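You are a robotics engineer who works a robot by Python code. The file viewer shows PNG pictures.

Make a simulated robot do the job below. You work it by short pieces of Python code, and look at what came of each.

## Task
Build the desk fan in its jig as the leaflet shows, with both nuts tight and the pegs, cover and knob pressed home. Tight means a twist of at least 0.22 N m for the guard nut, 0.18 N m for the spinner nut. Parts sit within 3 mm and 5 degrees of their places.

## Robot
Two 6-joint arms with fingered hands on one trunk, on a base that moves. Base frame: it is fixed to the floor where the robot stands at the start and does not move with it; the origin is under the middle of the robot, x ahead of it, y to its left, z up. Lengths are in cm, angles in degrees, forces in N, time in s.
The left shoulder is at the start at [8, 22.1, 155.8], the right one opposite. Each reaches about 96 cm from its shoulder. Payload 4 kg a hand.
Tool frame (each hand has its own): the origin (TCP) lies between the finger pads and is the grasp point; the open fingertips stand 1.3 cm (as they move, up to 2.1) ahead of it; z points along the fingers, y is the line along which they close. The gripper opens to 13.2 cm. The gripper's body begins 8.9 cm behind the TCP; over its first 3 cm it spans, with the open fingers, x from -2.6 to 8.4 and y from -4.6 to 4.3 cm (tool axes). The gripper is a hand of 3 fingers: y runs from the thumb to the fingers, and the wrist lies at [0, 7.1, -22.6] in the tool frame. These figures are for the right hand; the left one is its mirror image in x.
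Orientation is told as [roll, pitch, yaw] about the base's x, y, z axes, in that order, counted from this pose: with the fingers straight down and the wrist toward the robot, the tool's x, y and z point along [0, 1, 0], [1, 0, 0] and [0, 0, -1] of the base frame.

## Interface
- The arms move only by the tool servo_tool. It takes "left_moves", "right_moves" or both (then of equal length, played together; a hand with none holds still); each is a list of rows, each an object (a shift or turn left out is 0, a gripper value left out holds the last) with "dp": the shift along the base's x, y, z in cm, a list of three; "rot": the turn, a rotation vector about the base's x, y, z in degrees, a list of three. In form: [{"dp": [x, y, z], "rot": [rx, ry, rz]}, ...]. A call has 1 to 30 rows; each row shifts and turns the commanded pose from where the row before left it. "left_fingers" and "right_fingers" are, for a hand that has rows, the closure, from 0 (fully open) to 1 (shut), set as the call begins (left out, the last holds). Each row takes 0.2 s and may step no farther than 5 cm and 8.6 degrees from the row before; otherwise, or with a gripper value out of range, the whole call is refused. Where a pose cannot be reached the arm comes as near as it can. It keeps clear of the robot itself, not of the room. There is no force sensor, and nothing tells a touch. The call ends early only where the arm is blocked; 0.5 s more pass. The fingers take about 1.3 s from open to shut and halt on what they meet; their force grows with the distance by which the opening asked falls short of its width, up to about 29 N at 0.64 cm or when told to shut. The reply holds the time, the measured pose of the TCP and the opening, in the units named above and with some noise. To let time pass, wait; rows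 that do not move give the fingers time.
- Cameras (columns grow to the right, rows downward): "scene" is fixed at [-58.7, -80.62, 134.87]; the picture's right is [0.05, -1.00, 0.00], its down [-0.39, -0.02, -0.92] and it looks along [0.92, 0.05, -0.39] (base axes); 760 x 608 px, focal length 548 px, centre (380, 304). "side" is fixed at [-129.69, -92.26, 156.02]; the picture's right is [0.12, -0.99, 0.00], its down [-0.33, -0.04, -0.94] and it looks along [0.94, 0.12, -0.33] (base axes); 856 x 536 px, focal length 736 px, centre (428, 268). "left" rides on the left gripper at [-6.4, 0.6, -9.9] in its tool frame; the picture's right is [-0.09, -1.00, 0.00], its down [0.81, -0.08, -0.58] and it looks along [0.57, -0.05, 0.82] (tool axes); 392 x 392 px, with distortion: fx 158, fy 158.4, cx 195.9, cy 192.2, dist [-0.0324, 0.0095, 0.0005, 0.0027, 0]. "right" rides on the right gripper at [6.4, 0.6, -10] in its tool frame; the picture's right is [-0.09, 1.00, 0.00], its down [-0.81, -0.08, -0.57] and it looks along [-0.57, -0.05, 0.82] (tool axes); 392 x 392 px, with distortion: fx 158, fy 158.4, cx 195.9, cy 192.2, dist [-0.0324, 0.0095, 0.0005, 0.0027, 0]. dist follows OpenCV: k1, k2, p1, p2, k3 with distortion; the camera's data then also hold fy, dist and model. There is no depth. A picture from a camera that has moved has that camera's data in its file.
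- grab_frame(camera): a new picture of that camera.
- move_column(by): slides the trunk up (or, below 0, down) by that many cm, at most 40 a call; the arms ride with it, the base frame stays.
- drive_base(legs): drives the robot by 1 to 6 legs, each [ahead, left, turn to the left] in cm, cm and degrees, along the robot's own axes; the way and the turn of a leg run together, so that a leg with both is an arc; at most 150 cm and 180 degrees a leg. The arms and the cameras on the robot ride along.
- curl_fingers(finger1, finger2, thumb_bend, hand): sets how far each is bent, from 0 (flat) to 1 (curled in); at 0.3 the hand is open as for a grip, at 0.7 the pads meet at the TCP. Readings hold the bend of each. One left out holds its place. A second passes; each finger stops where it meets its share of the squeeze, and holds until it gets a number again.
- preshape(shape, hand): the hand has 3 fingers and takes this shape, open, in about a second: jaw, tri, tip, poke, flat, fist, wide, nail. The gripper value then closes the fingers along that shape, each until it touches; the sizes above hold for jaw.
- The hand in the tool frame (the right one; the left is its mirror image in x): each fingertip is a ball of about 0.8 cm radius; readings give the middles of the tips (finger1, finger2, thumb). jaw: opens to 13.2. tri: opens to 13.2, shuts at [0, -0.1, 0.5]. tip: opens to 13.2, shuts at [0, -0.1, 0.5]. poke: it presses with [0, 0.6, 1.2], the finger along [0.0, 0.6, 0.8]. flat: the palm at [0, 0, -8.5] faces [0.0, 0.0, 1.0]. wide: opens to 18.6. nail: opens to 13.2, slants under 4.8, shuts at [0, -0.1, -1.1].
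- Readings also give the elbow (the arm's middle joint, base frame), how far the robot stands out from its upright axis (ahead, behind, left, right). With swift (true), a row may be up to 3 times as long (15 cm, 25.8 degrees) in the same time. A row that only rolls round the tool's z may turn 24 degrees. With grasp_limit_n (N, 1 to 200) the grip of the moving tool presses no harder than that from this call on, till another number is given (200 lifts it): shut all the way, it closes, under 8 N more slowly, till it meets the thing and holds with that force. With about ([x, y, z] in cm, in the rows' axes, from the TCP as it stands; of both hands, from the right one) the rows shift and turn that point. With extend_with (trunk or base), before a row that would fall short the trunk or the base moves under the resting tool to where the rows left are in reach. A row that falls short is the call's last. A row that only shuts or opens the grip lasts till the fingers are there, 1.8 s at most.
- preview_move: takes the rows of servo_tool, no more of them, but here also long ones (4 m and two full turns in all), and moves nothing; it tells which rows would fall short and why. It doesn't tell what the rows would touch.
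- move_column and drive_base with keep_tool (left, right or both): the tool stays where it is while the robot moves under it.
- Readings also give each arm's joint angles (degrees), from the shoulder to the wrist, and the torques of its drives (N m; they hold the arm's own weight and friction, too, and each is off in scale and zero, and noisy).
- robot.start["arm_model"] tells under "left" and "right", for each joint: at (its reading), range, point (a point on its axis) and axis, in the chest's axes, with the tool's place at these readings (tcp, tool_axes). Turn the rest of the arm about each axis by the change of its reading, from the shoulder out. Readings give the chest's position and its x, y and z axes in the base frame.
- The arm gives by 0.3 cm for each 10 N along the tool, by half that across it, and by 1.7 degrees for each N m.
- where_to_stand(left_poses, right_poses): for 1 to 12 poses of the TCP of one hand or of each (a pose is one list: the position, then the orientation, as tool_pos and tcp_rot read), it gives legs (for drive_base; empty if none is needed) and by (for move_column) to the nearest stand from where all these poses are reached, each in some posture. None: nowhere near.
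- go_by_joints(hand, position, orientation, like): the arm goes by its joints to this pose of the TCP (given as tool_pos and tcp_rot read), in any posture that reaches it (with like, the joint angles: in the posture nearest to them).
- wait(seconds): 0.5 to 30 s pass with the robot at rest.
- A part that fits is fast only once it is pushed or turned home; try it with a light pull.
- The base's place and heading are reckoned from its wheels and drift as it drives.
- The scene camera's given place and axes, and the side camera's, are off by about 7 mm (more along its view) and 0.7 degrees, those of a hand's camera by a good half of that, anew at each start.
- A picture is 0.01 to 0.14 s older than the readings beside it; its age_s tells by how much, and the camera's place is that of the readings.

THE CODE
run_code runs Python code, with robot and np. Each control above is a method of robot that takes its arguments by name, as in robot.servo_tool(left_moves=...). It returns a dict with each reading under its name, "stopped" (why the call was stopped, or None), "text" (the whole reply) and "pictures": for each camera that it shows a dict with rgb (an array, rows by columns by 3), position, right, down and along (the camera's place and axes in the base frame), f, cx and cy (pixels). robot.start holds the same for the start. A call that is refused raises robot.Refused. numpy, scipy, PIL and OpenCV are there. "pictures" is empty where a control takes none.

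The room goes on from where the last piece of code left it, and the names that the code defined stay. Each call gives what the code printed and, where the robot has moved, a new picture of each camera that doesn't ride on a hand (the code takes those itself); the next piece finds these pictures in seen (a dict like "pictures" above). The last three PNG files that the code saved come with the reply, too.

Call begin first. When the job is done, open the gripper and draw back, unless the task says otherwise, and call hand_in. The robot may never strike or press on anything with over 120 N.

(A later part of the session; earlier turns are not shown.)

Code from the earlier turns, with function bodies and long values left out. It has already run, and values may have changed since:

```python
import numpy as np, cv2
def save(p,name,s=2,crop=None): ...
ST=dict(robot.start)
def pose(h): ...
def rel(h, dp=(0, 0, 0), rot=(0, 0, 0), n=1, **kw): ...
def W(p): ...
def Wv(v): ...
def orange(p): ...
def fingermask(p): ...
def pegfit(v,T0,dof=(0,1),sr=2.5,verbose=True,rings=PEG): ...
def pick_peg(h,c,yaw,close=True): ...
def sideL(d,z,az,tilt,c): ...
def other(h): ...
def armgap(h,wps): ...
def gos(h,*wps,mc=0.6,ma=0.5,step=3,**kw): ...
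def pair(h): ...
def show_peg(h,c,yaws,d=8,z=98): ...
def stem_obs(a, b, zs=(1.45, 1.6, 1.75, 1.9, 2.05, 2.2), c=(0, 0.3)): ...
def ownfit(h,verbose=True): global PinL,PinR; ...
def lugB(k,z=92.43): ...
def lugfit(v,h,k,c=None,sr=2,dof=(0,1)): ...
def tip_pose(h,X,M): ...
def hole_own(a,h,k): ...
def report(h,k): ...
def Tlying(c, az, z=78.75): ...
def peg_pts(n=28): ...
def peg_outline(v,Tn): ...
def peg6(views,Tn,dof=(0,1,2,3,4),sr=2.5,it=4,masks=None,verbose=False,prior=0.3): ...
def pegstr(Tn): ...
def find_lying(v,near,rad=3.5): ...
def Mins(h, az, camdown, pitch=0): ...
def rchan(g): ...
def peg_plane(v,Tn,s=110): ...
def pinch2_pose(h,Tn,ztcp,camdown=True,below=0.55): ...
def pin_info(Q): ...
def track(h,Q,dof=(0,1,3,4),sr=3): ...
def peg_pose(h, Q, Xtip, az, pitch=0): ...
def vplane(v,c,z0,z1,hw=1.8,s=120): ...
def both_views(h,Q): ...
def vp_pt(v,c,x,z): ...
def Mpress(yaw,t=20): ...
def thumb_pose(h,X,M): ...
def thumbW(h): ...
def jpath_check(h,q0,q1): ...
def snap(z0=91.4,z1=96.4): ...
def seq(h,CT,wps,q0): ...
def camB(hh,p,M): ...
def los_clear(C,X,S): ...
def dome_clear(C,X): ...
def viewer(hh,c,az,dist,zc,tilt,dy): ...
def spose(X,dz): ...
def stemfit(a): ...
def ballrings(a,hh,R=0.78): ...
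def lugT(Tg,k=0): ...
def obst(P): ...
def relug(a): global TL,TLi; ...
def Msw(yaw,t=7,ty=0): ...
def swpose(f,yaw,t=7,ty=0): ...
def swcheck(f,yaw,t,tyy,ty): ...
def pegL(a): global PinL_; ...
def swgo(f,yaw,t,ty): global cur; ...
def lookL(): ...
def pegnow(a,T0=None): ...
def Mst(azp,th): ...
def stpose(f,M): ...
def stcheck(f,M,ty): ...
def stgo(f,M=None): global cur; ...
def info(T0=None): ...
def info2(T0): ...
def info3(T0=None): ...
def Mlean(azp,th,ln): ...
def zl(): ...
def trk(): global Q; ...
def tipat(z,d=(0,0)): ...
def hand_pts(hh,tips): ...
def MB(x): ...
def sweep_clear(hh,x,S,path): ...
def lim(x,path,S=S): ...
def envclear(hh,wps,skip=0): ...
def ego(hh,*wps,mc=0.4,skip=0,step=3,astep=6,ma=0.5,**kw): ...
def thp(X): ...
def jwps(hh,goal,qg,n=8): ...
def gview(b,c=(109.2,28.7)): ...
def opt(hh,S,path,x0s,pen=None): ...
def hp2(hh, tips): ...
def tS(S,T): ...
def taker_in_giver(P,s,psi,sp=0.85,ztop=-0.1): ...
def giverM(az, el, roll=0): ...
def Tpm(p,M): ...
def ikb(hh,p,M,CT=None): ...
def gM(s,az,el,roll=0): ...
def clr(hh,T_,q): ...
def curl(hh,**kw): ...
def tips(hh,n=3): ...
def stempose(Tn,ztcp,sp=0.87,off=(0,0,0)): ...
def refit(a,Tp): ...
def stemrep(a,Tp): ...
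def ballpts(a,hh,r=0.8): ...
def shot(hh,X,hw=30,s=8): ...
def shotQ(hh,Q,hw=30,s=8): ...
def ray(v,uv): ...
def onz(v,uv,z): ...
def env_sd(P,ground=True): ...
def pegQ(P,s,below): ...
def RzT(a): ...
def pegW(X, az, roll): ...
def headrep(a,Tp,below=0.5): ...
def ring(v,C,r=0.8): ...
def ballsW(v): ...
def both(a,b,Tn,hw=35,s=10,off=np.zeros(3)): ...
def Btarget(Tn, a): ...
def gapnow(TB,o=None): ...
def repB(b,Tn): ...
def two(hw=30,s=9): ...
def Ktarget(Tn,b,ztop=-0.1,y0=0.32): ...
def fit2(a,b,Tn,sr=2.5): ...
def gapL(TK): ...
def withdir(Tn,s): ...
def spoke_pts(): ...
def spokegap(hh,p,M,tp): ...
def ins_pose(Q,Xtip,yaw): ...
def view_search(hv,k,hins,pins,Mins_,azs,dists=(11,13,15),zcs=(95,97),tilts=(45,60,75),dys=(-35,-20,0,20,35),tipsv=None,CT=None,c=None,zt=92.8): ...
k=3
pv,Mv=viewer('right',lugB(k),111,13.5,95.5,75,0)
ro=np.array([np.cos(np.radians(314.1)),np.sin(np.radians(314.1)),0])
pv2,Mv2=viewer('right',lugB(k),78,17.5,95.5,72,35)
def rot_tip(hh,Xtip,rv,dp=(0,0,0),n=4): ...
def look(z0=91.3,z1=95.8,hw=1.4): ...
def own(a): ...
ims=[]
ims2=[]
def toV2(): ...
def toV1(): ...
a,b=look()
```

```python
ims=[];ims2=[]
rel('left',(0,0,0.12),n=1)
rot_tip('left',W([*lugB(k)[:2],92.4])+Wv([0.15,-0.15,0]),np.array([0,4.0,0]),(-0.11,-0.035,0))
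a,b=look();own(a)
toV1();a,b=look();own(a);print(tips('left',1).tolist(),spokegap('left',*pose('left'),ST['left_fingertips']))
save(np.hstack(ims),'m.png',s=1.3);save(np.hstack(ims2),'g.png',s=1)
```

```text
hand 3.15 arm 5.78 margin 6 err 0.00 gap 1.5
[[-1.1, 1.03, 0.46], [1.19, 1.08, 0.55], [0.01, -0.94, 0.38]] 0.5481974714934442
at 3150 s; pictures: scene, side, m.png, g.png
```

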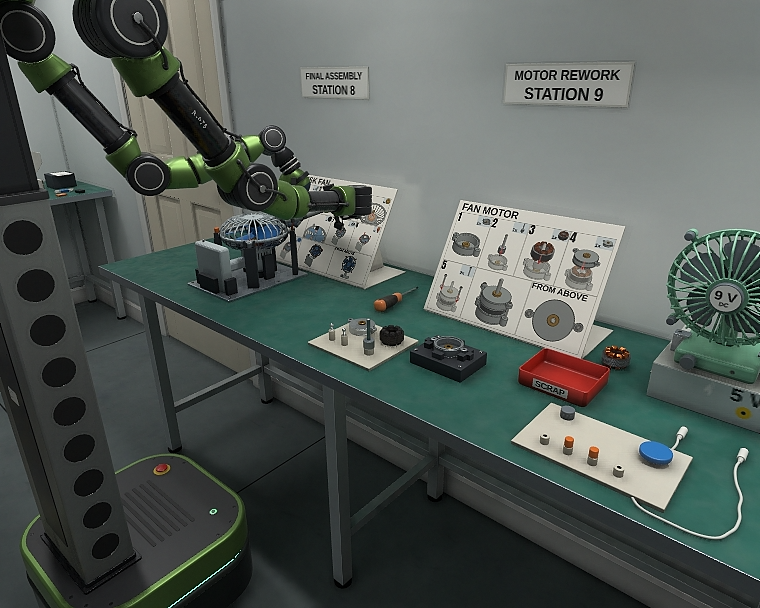

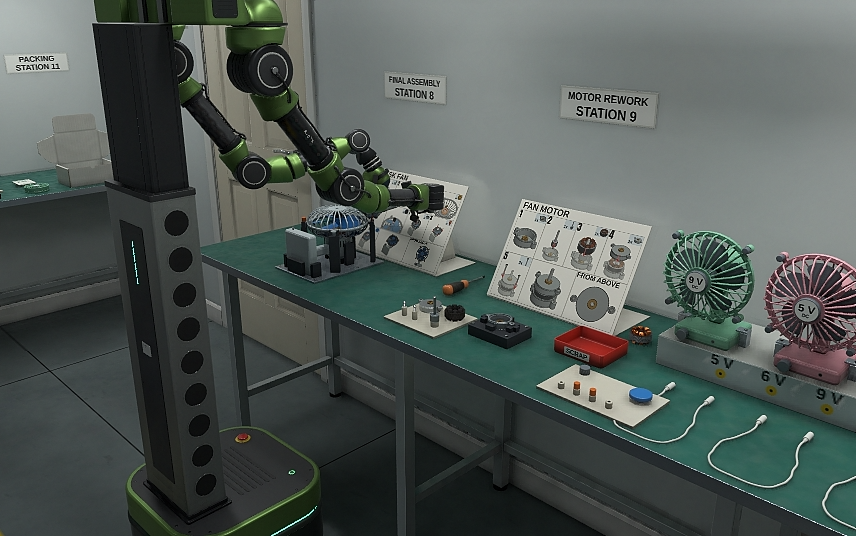

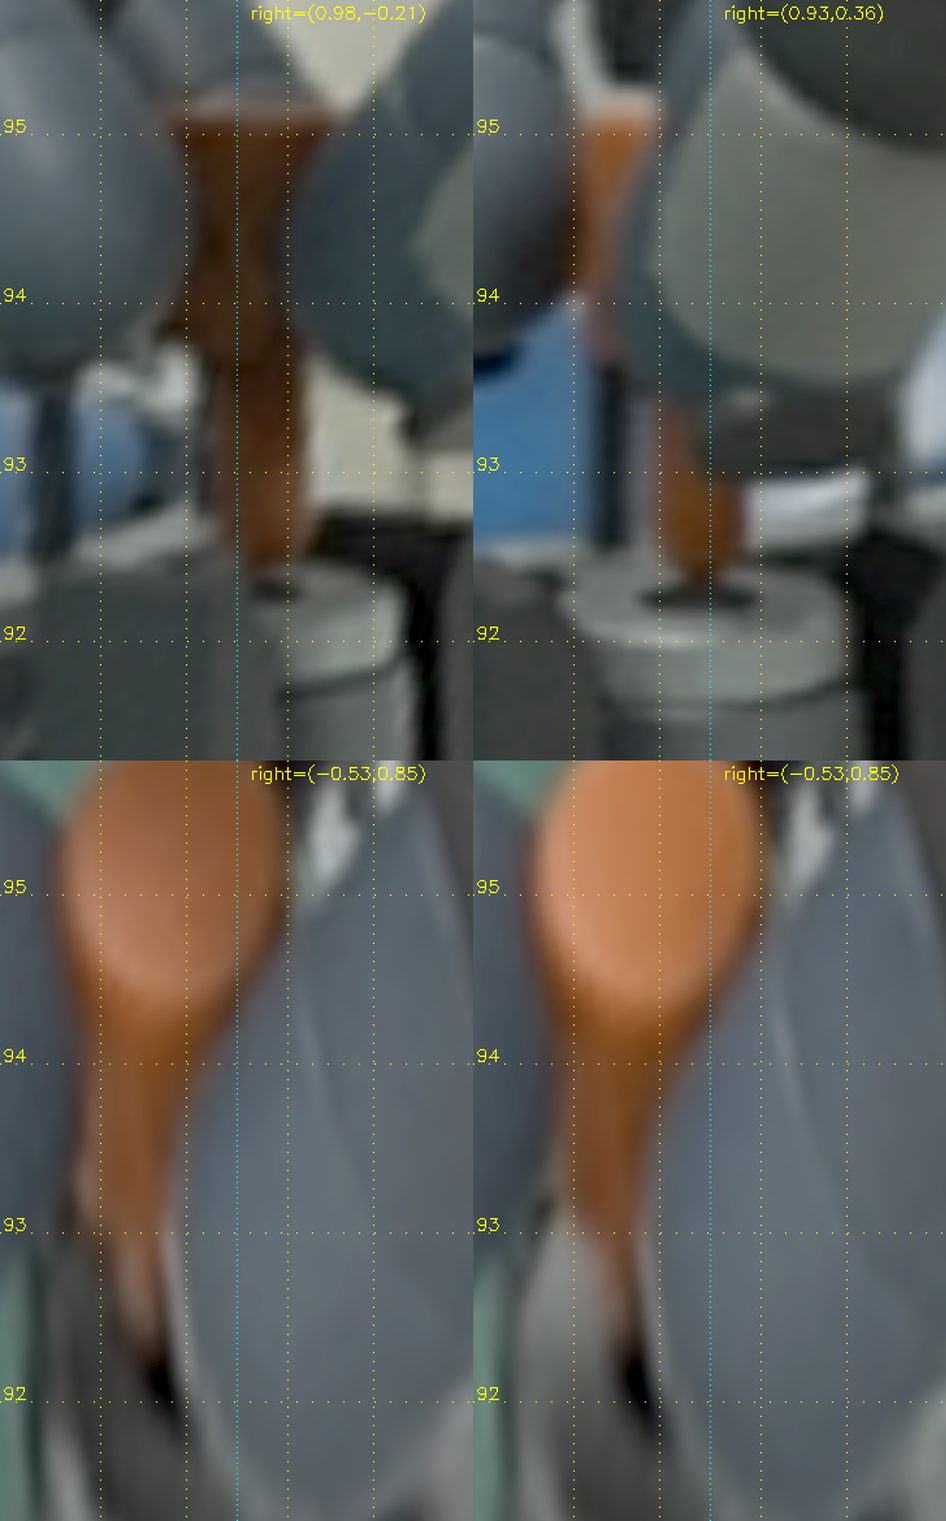

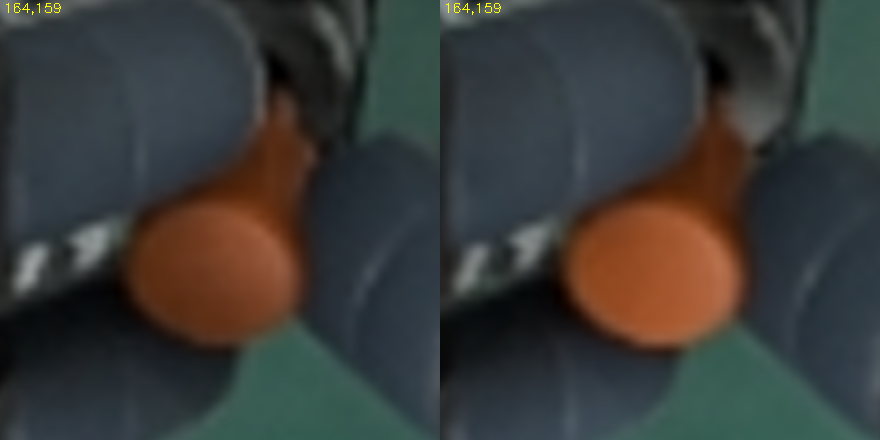

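```python
ims=[];ims2=[]
rel('left',(-0.06,0.095,0),n=1);a,b=look();own(a)
rel('left',(0,0,-0.15),n=2);a,b=look();own(a)
rel('left',(0,0,-0.12),n=2);a,b=look();own(a);print(tips('left',1).tolist())
save(np.hstack(ims),'m.png',s=1.3);save(np.hstack(ims2),'g.png',s=1)
```

```text
[[-1.1, 1.03, 0.46], [1.19, 1.08, 0.55], [0.01, -0.94, 0.38]]
at 3154 s; pictures: scene, side, m.png, g.png
```

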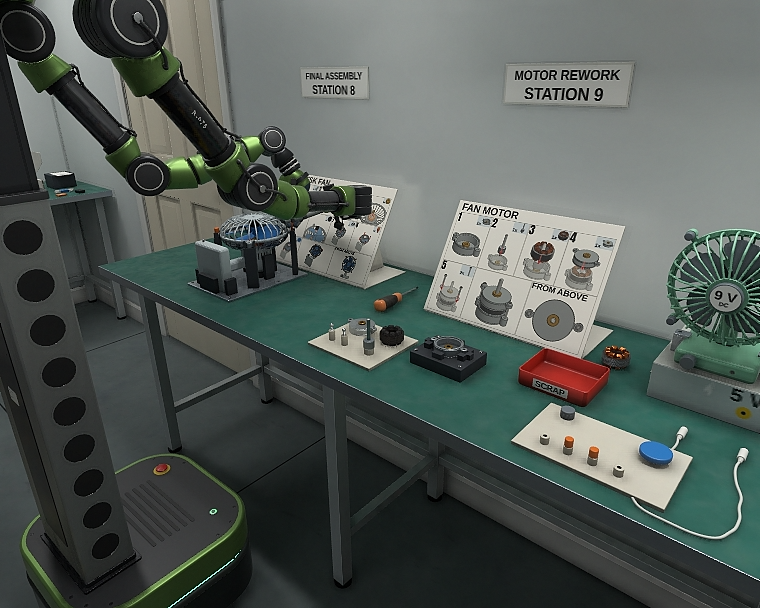

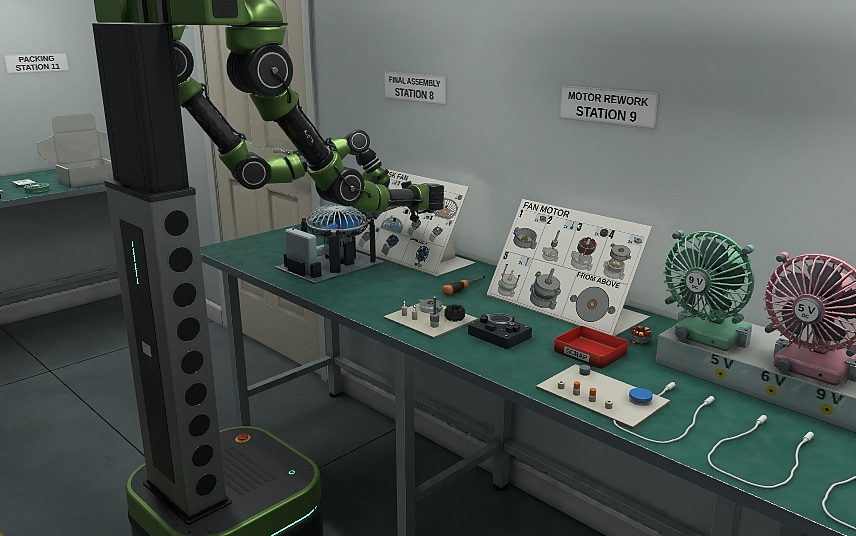

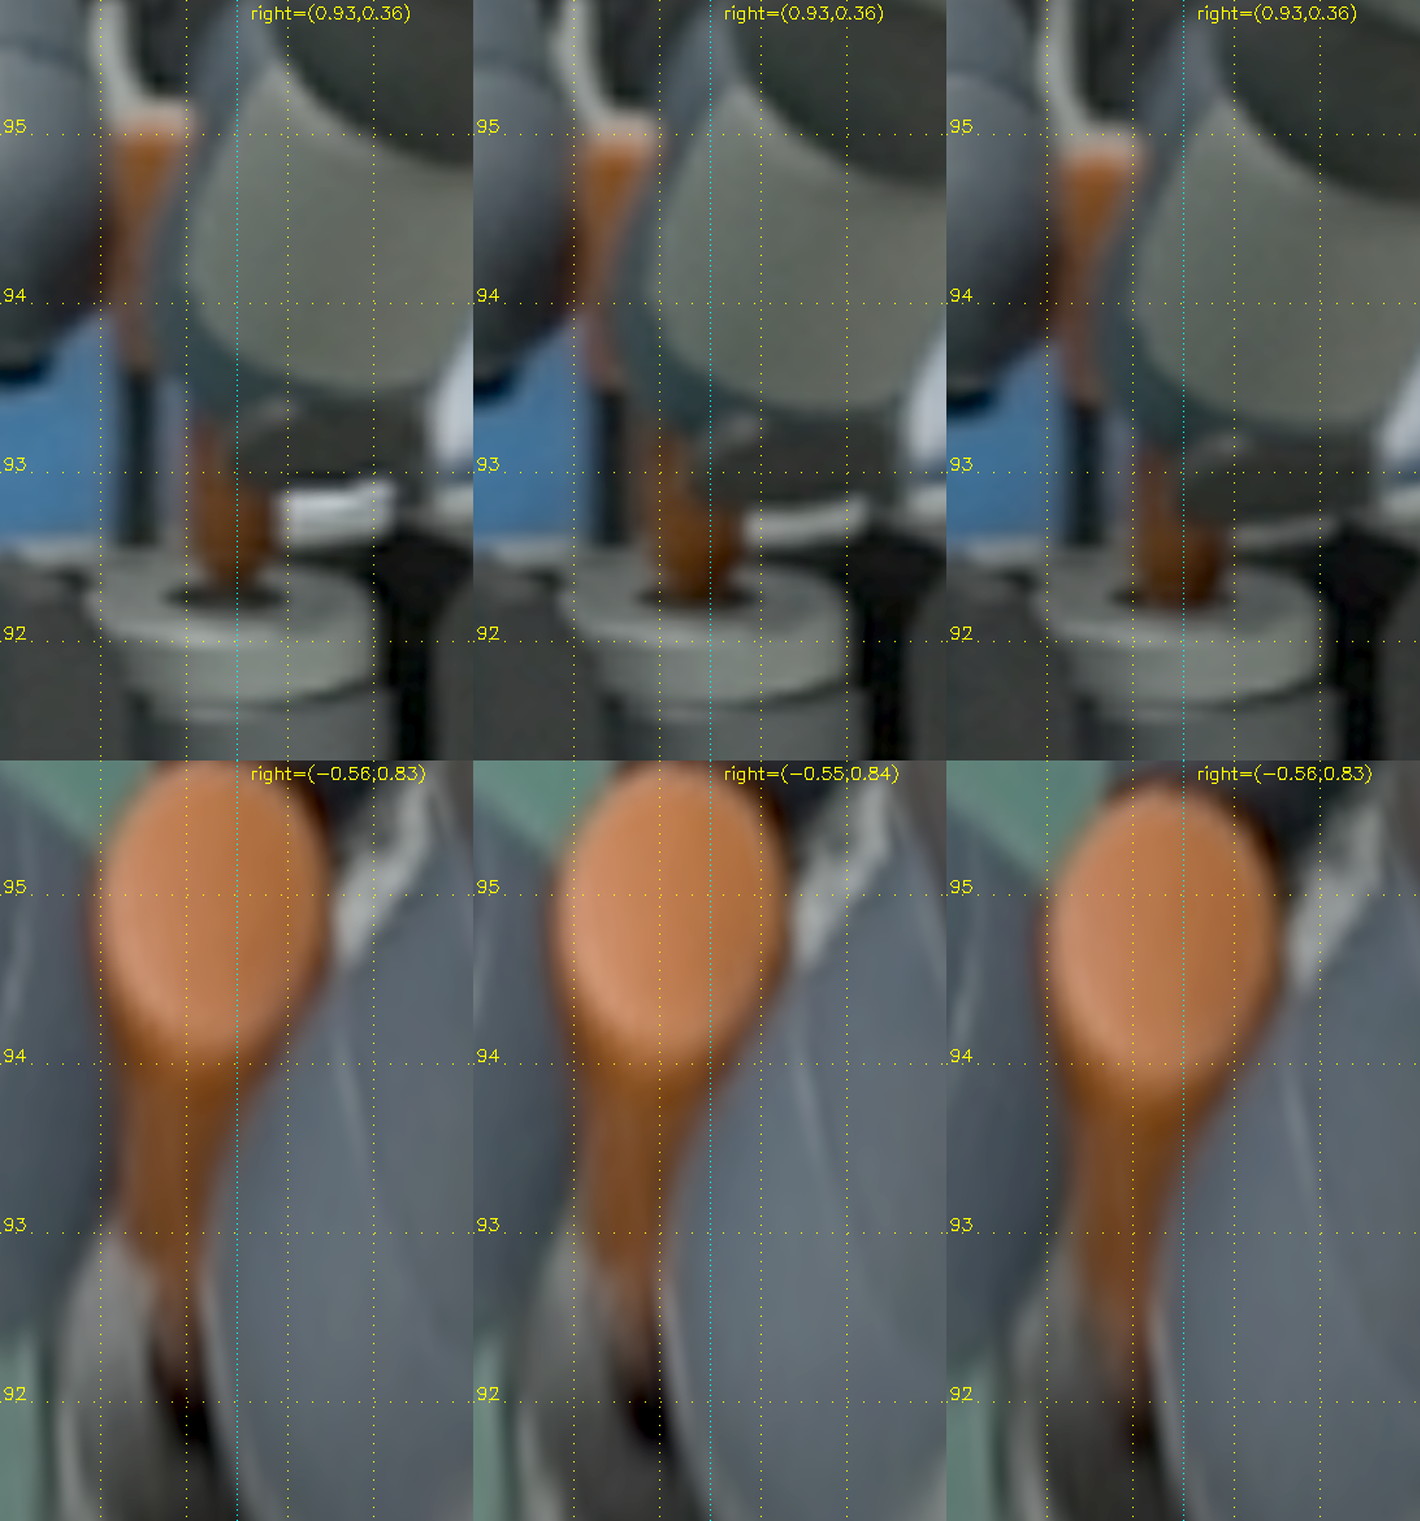

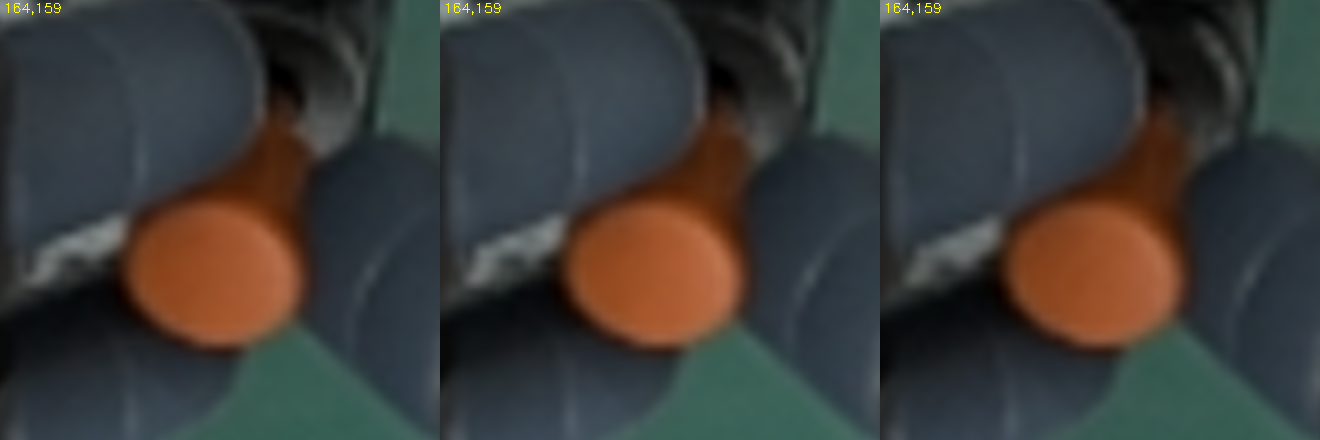

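```python
ims=[];ims2=[]
rel('left',(-0.05,0.0,-0.03),n=1);a,b=look();own(a)
rel('left',(0,0,-0.11),n=2);a,b=look();own(a);print(tips('left',1).tolist())
save(np.hstack(ims),'m.png',s=1.3);save(np.hstack(ims2),'g.png',s=1)
```

```text
[[-1.2, 0.99, 0.53], [1.19, 1.08, 0.55], [0.08, -1.02, 0.38]]
at 3156 s; pictures: scene, side, m.png, g.png
```

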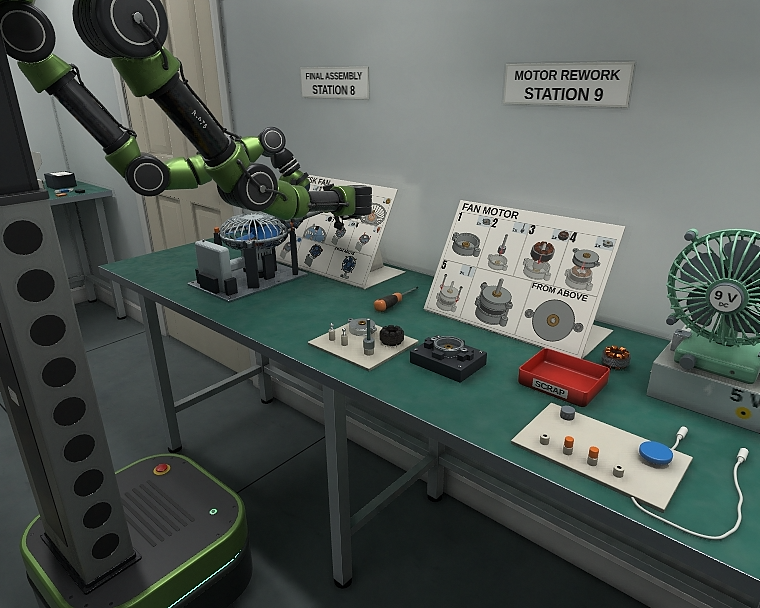

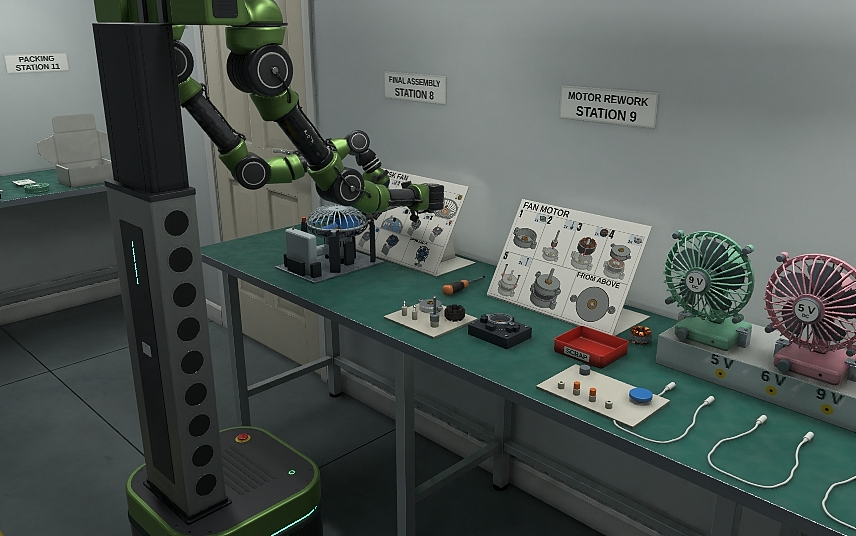

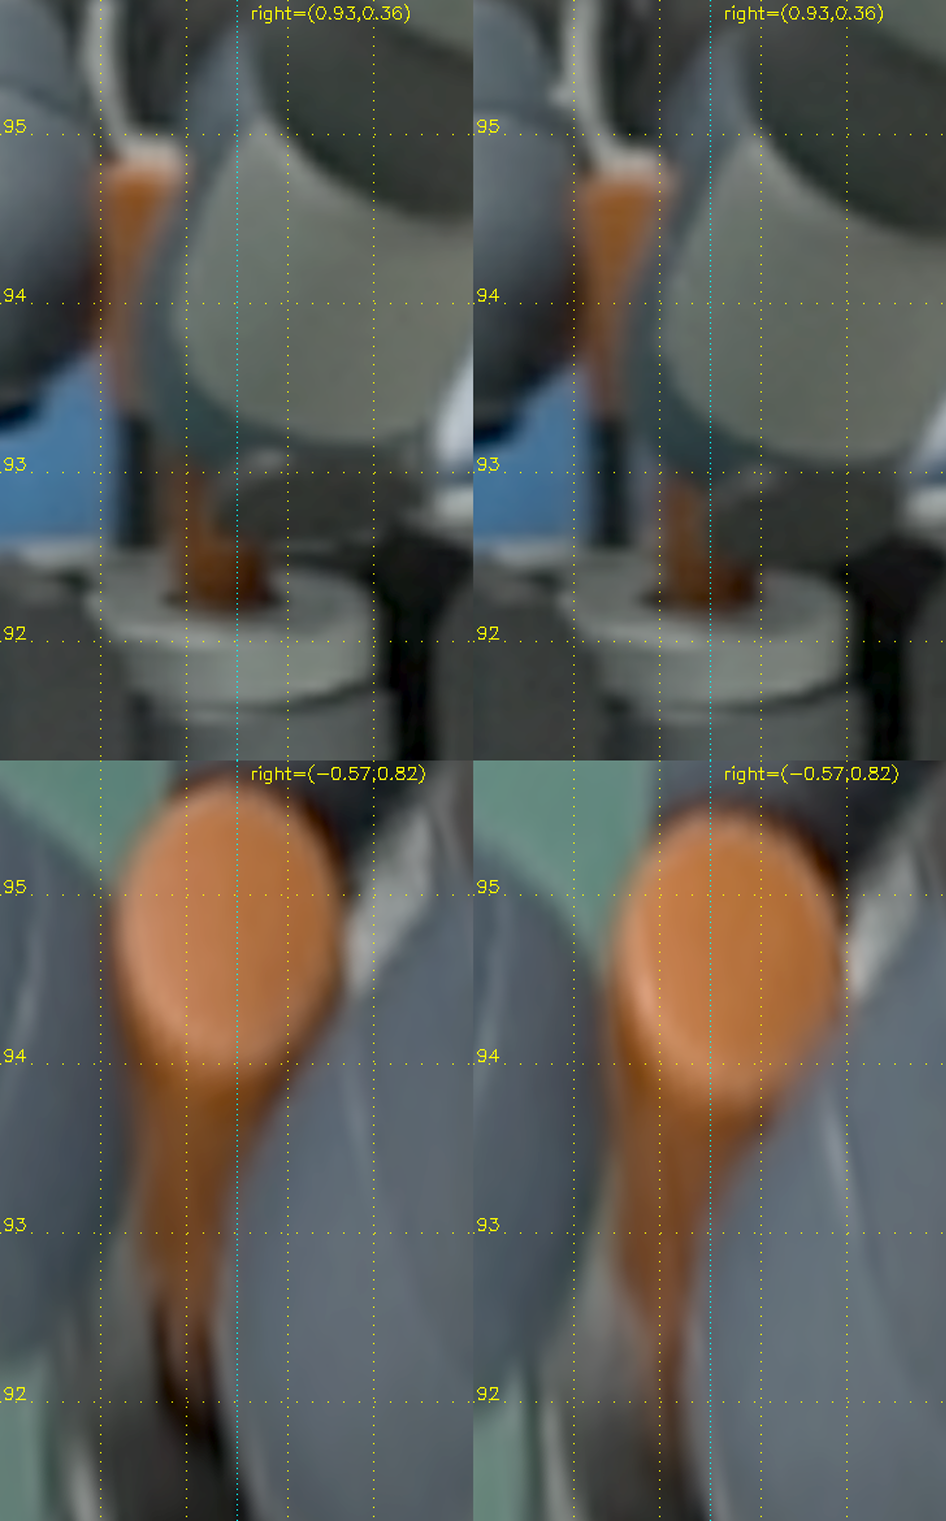

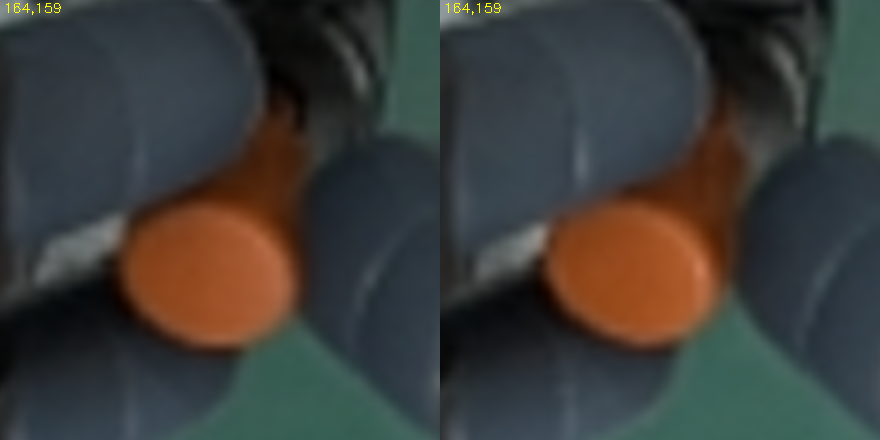

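```python
ims=[];ims2=[]
curl('left',finger1=0.681,finger2=0.678,thumb_bend=0.686);a,b=look();own(a);print(tips('left',1).tolist())
save(np.hstack(ims),'m.png',s=1.3);save(np.hstack(ims2),'g.png',s=1)
```

```text
[[-1.25, 1.05, 0.51], [1.24, 1.28, 0.5], [-0.01, -1.25, 0.4]]
at 3159 s; pictures: scene, side, m.png, g.png
```

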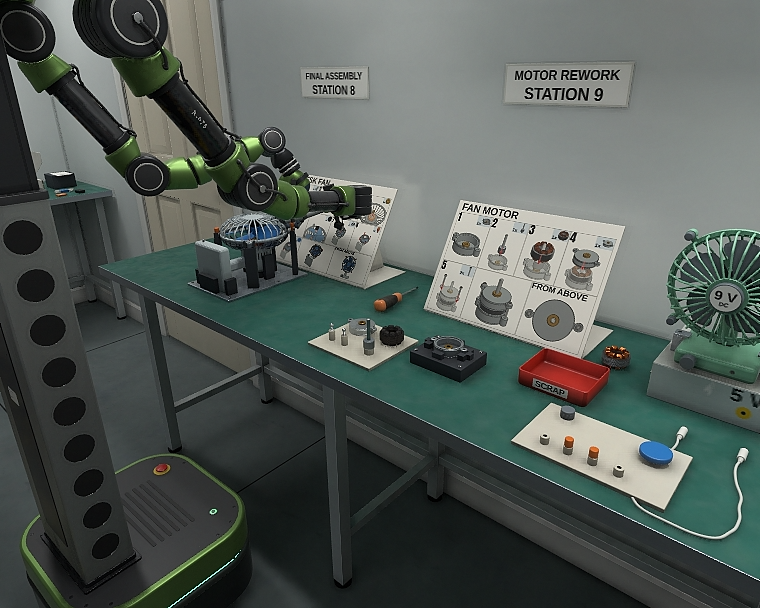

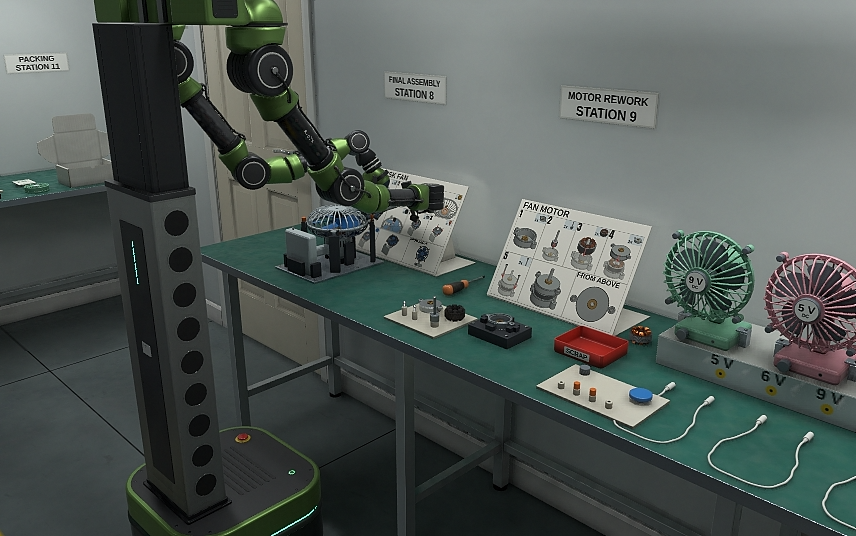

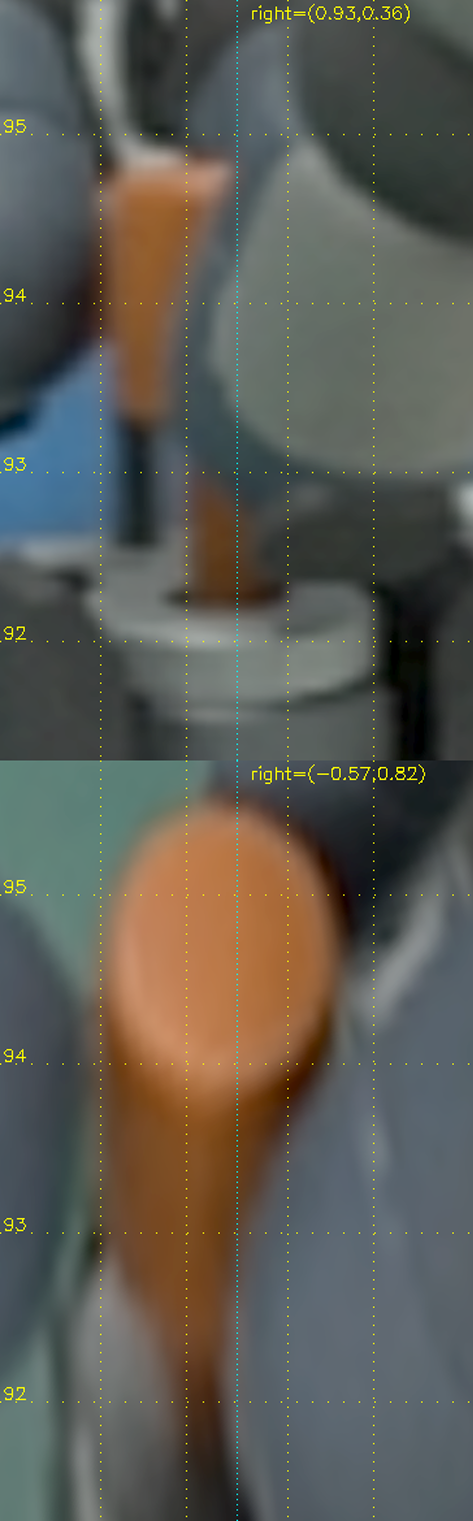

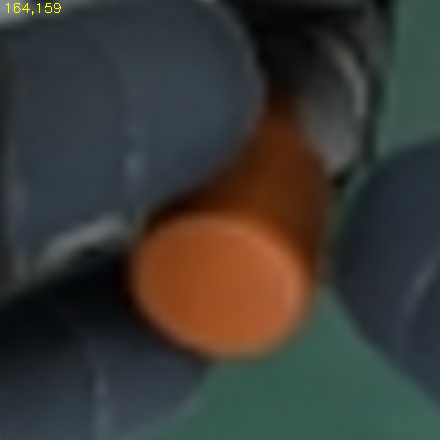

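```python
ims=[];ims2=[]
tg=np.array([-ro[1],ro[0],0])
for d in (0.25*ro,0.2*tg-0.1*ro,-0.4*tg,0.2*tg):
    rel('left',d,n=2);a,b=look();own(a)
print(tips('left',1).tolist())
save(np.hstack(ims),'m.png',s=1.2);save(np.hstack(ims2),'g.png',s=1)
```

```text
[[-1.09, 1.02, 0.66], [1.24, 1.28, 0.5], [0.03, -1.18, 0.43]]
at 3165 s; pictures: scene, side, m.png, g.png
```

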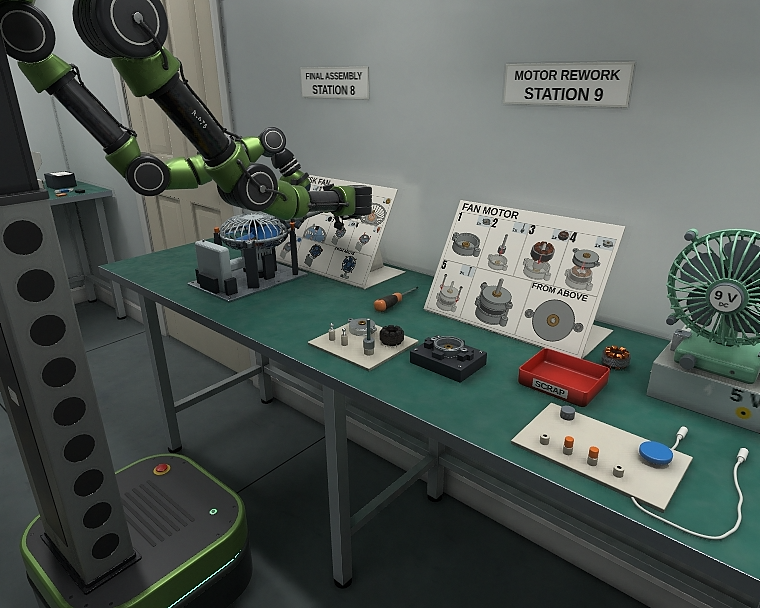

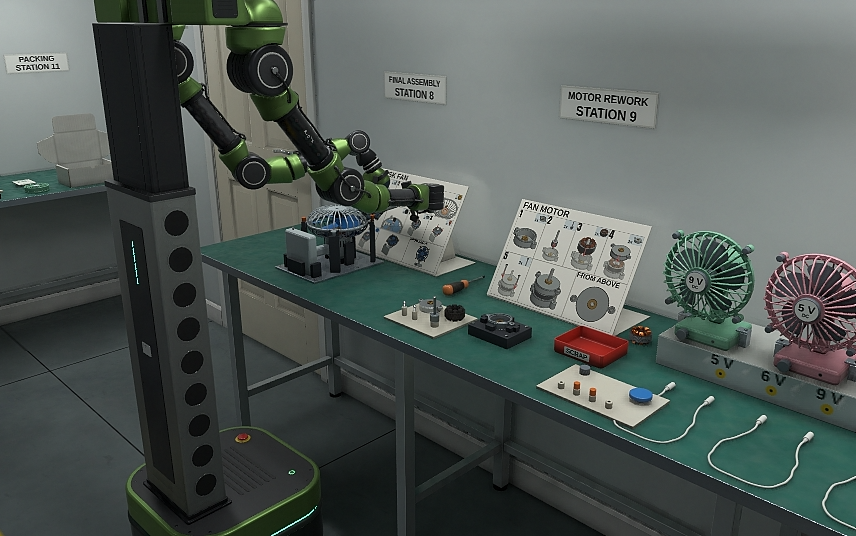

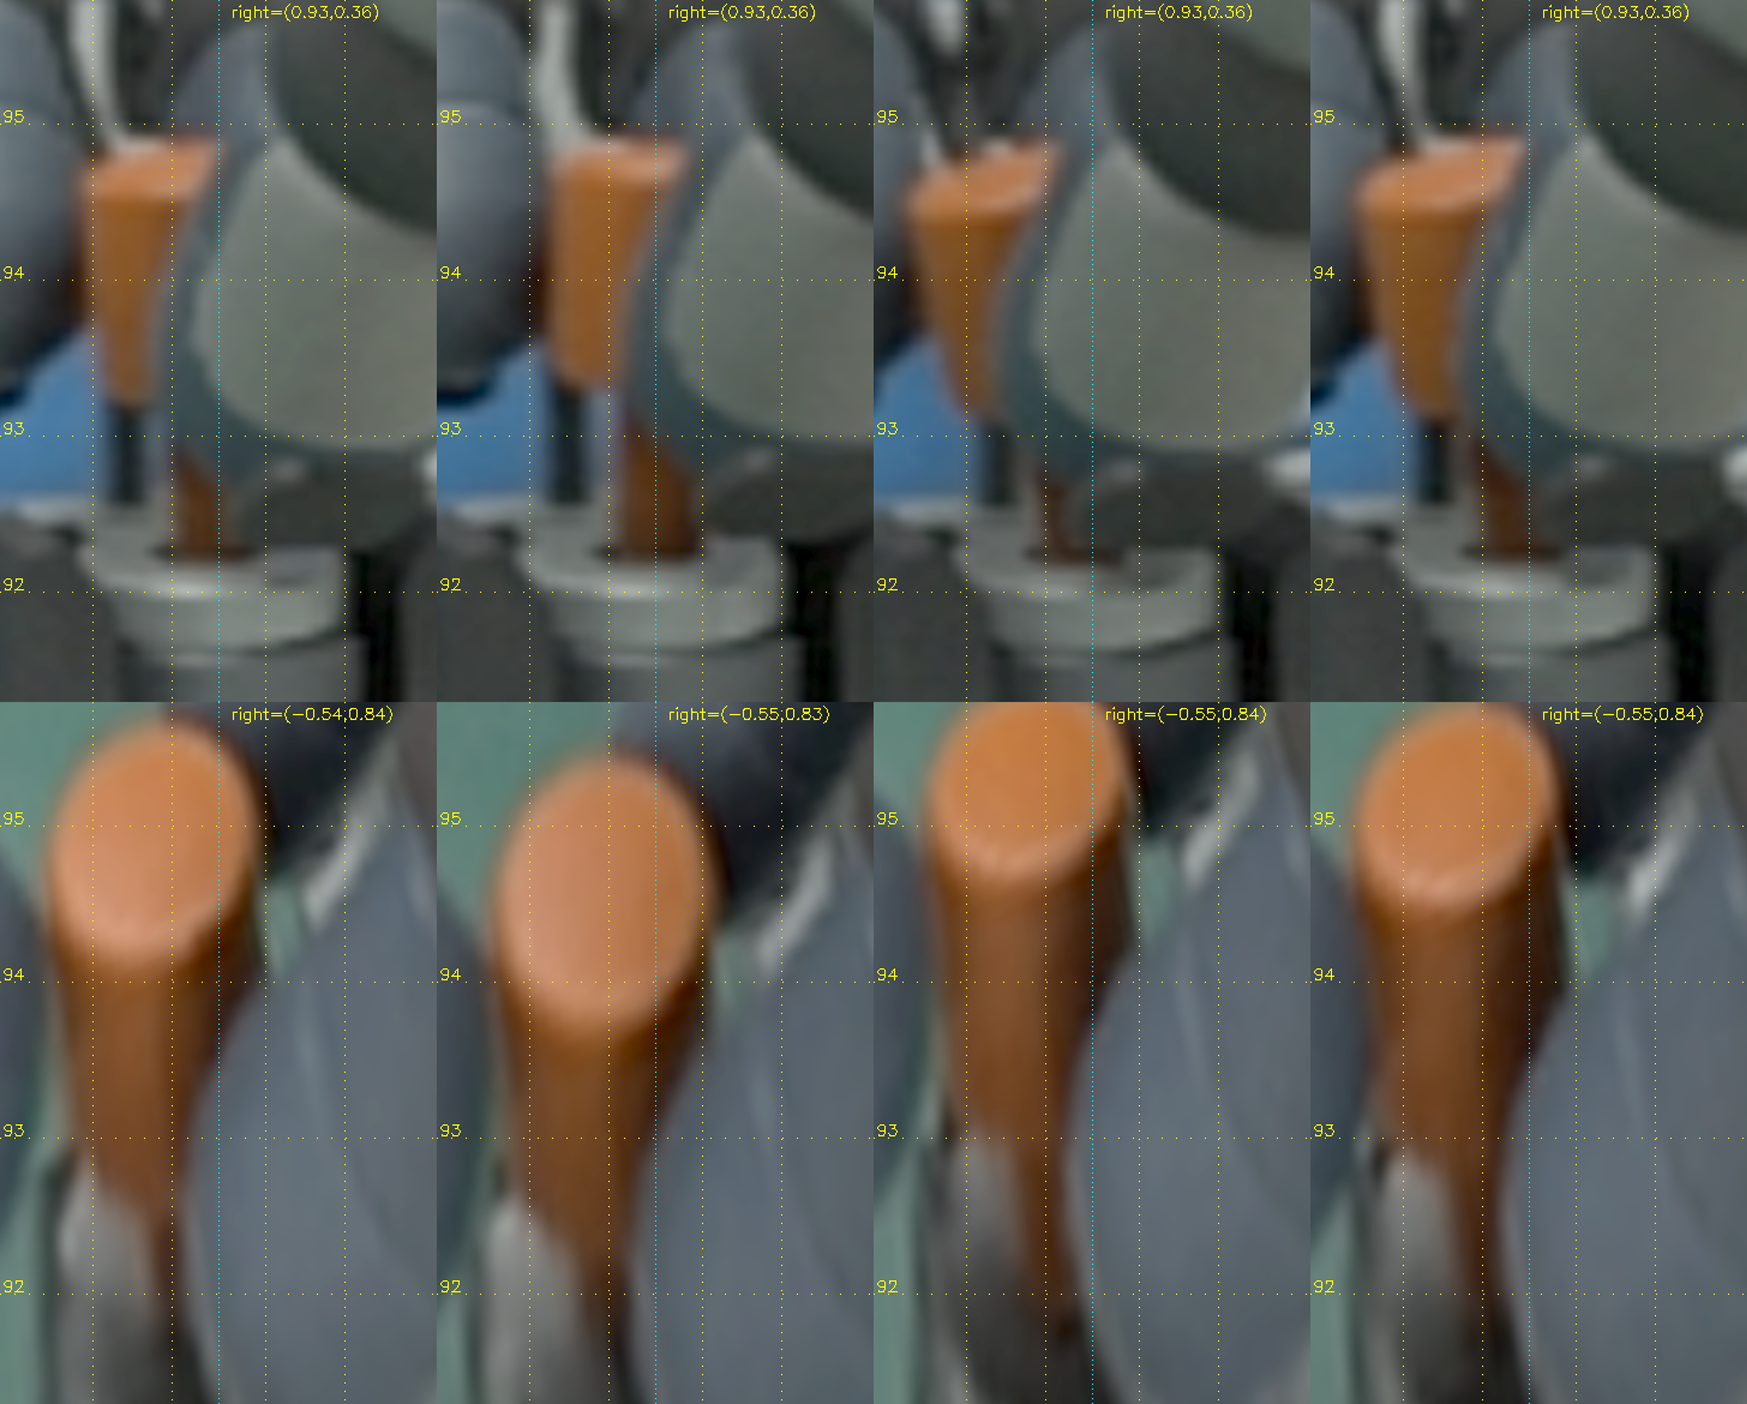

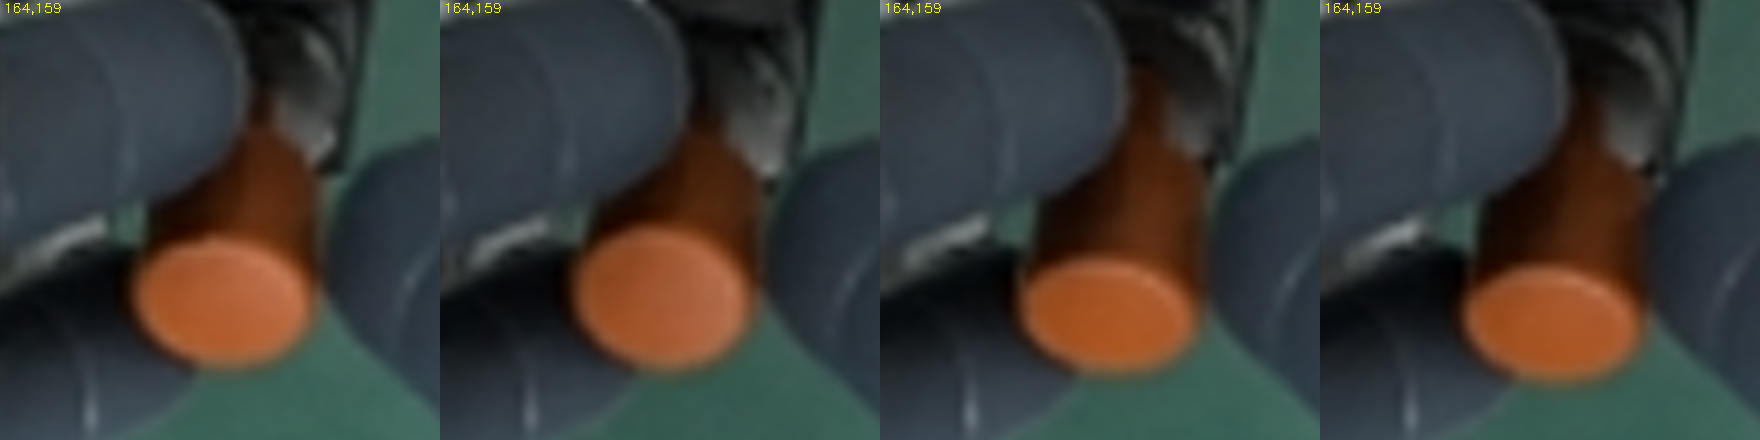

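```python
ims=[];ims2=[]
rel('left',0.15*tg-0.05*ro,n=2)
curl('left',finger1=0.68,finger2=0.69,thumb_bend=0.695);a,b=look();own(a);print(tips('left',1).tolist())
save(np.hstack(ims),'m.png',s=1.3);save(np.hstack(ims2),'g.png',s=1)
```

```text
[[-1.22, 1.07, 0.43], [1.2, 1.03, 0.46], [0.0, -1.05, 0.36]]
at 3168 s; pictures: scene, side, m.png, g.png
```

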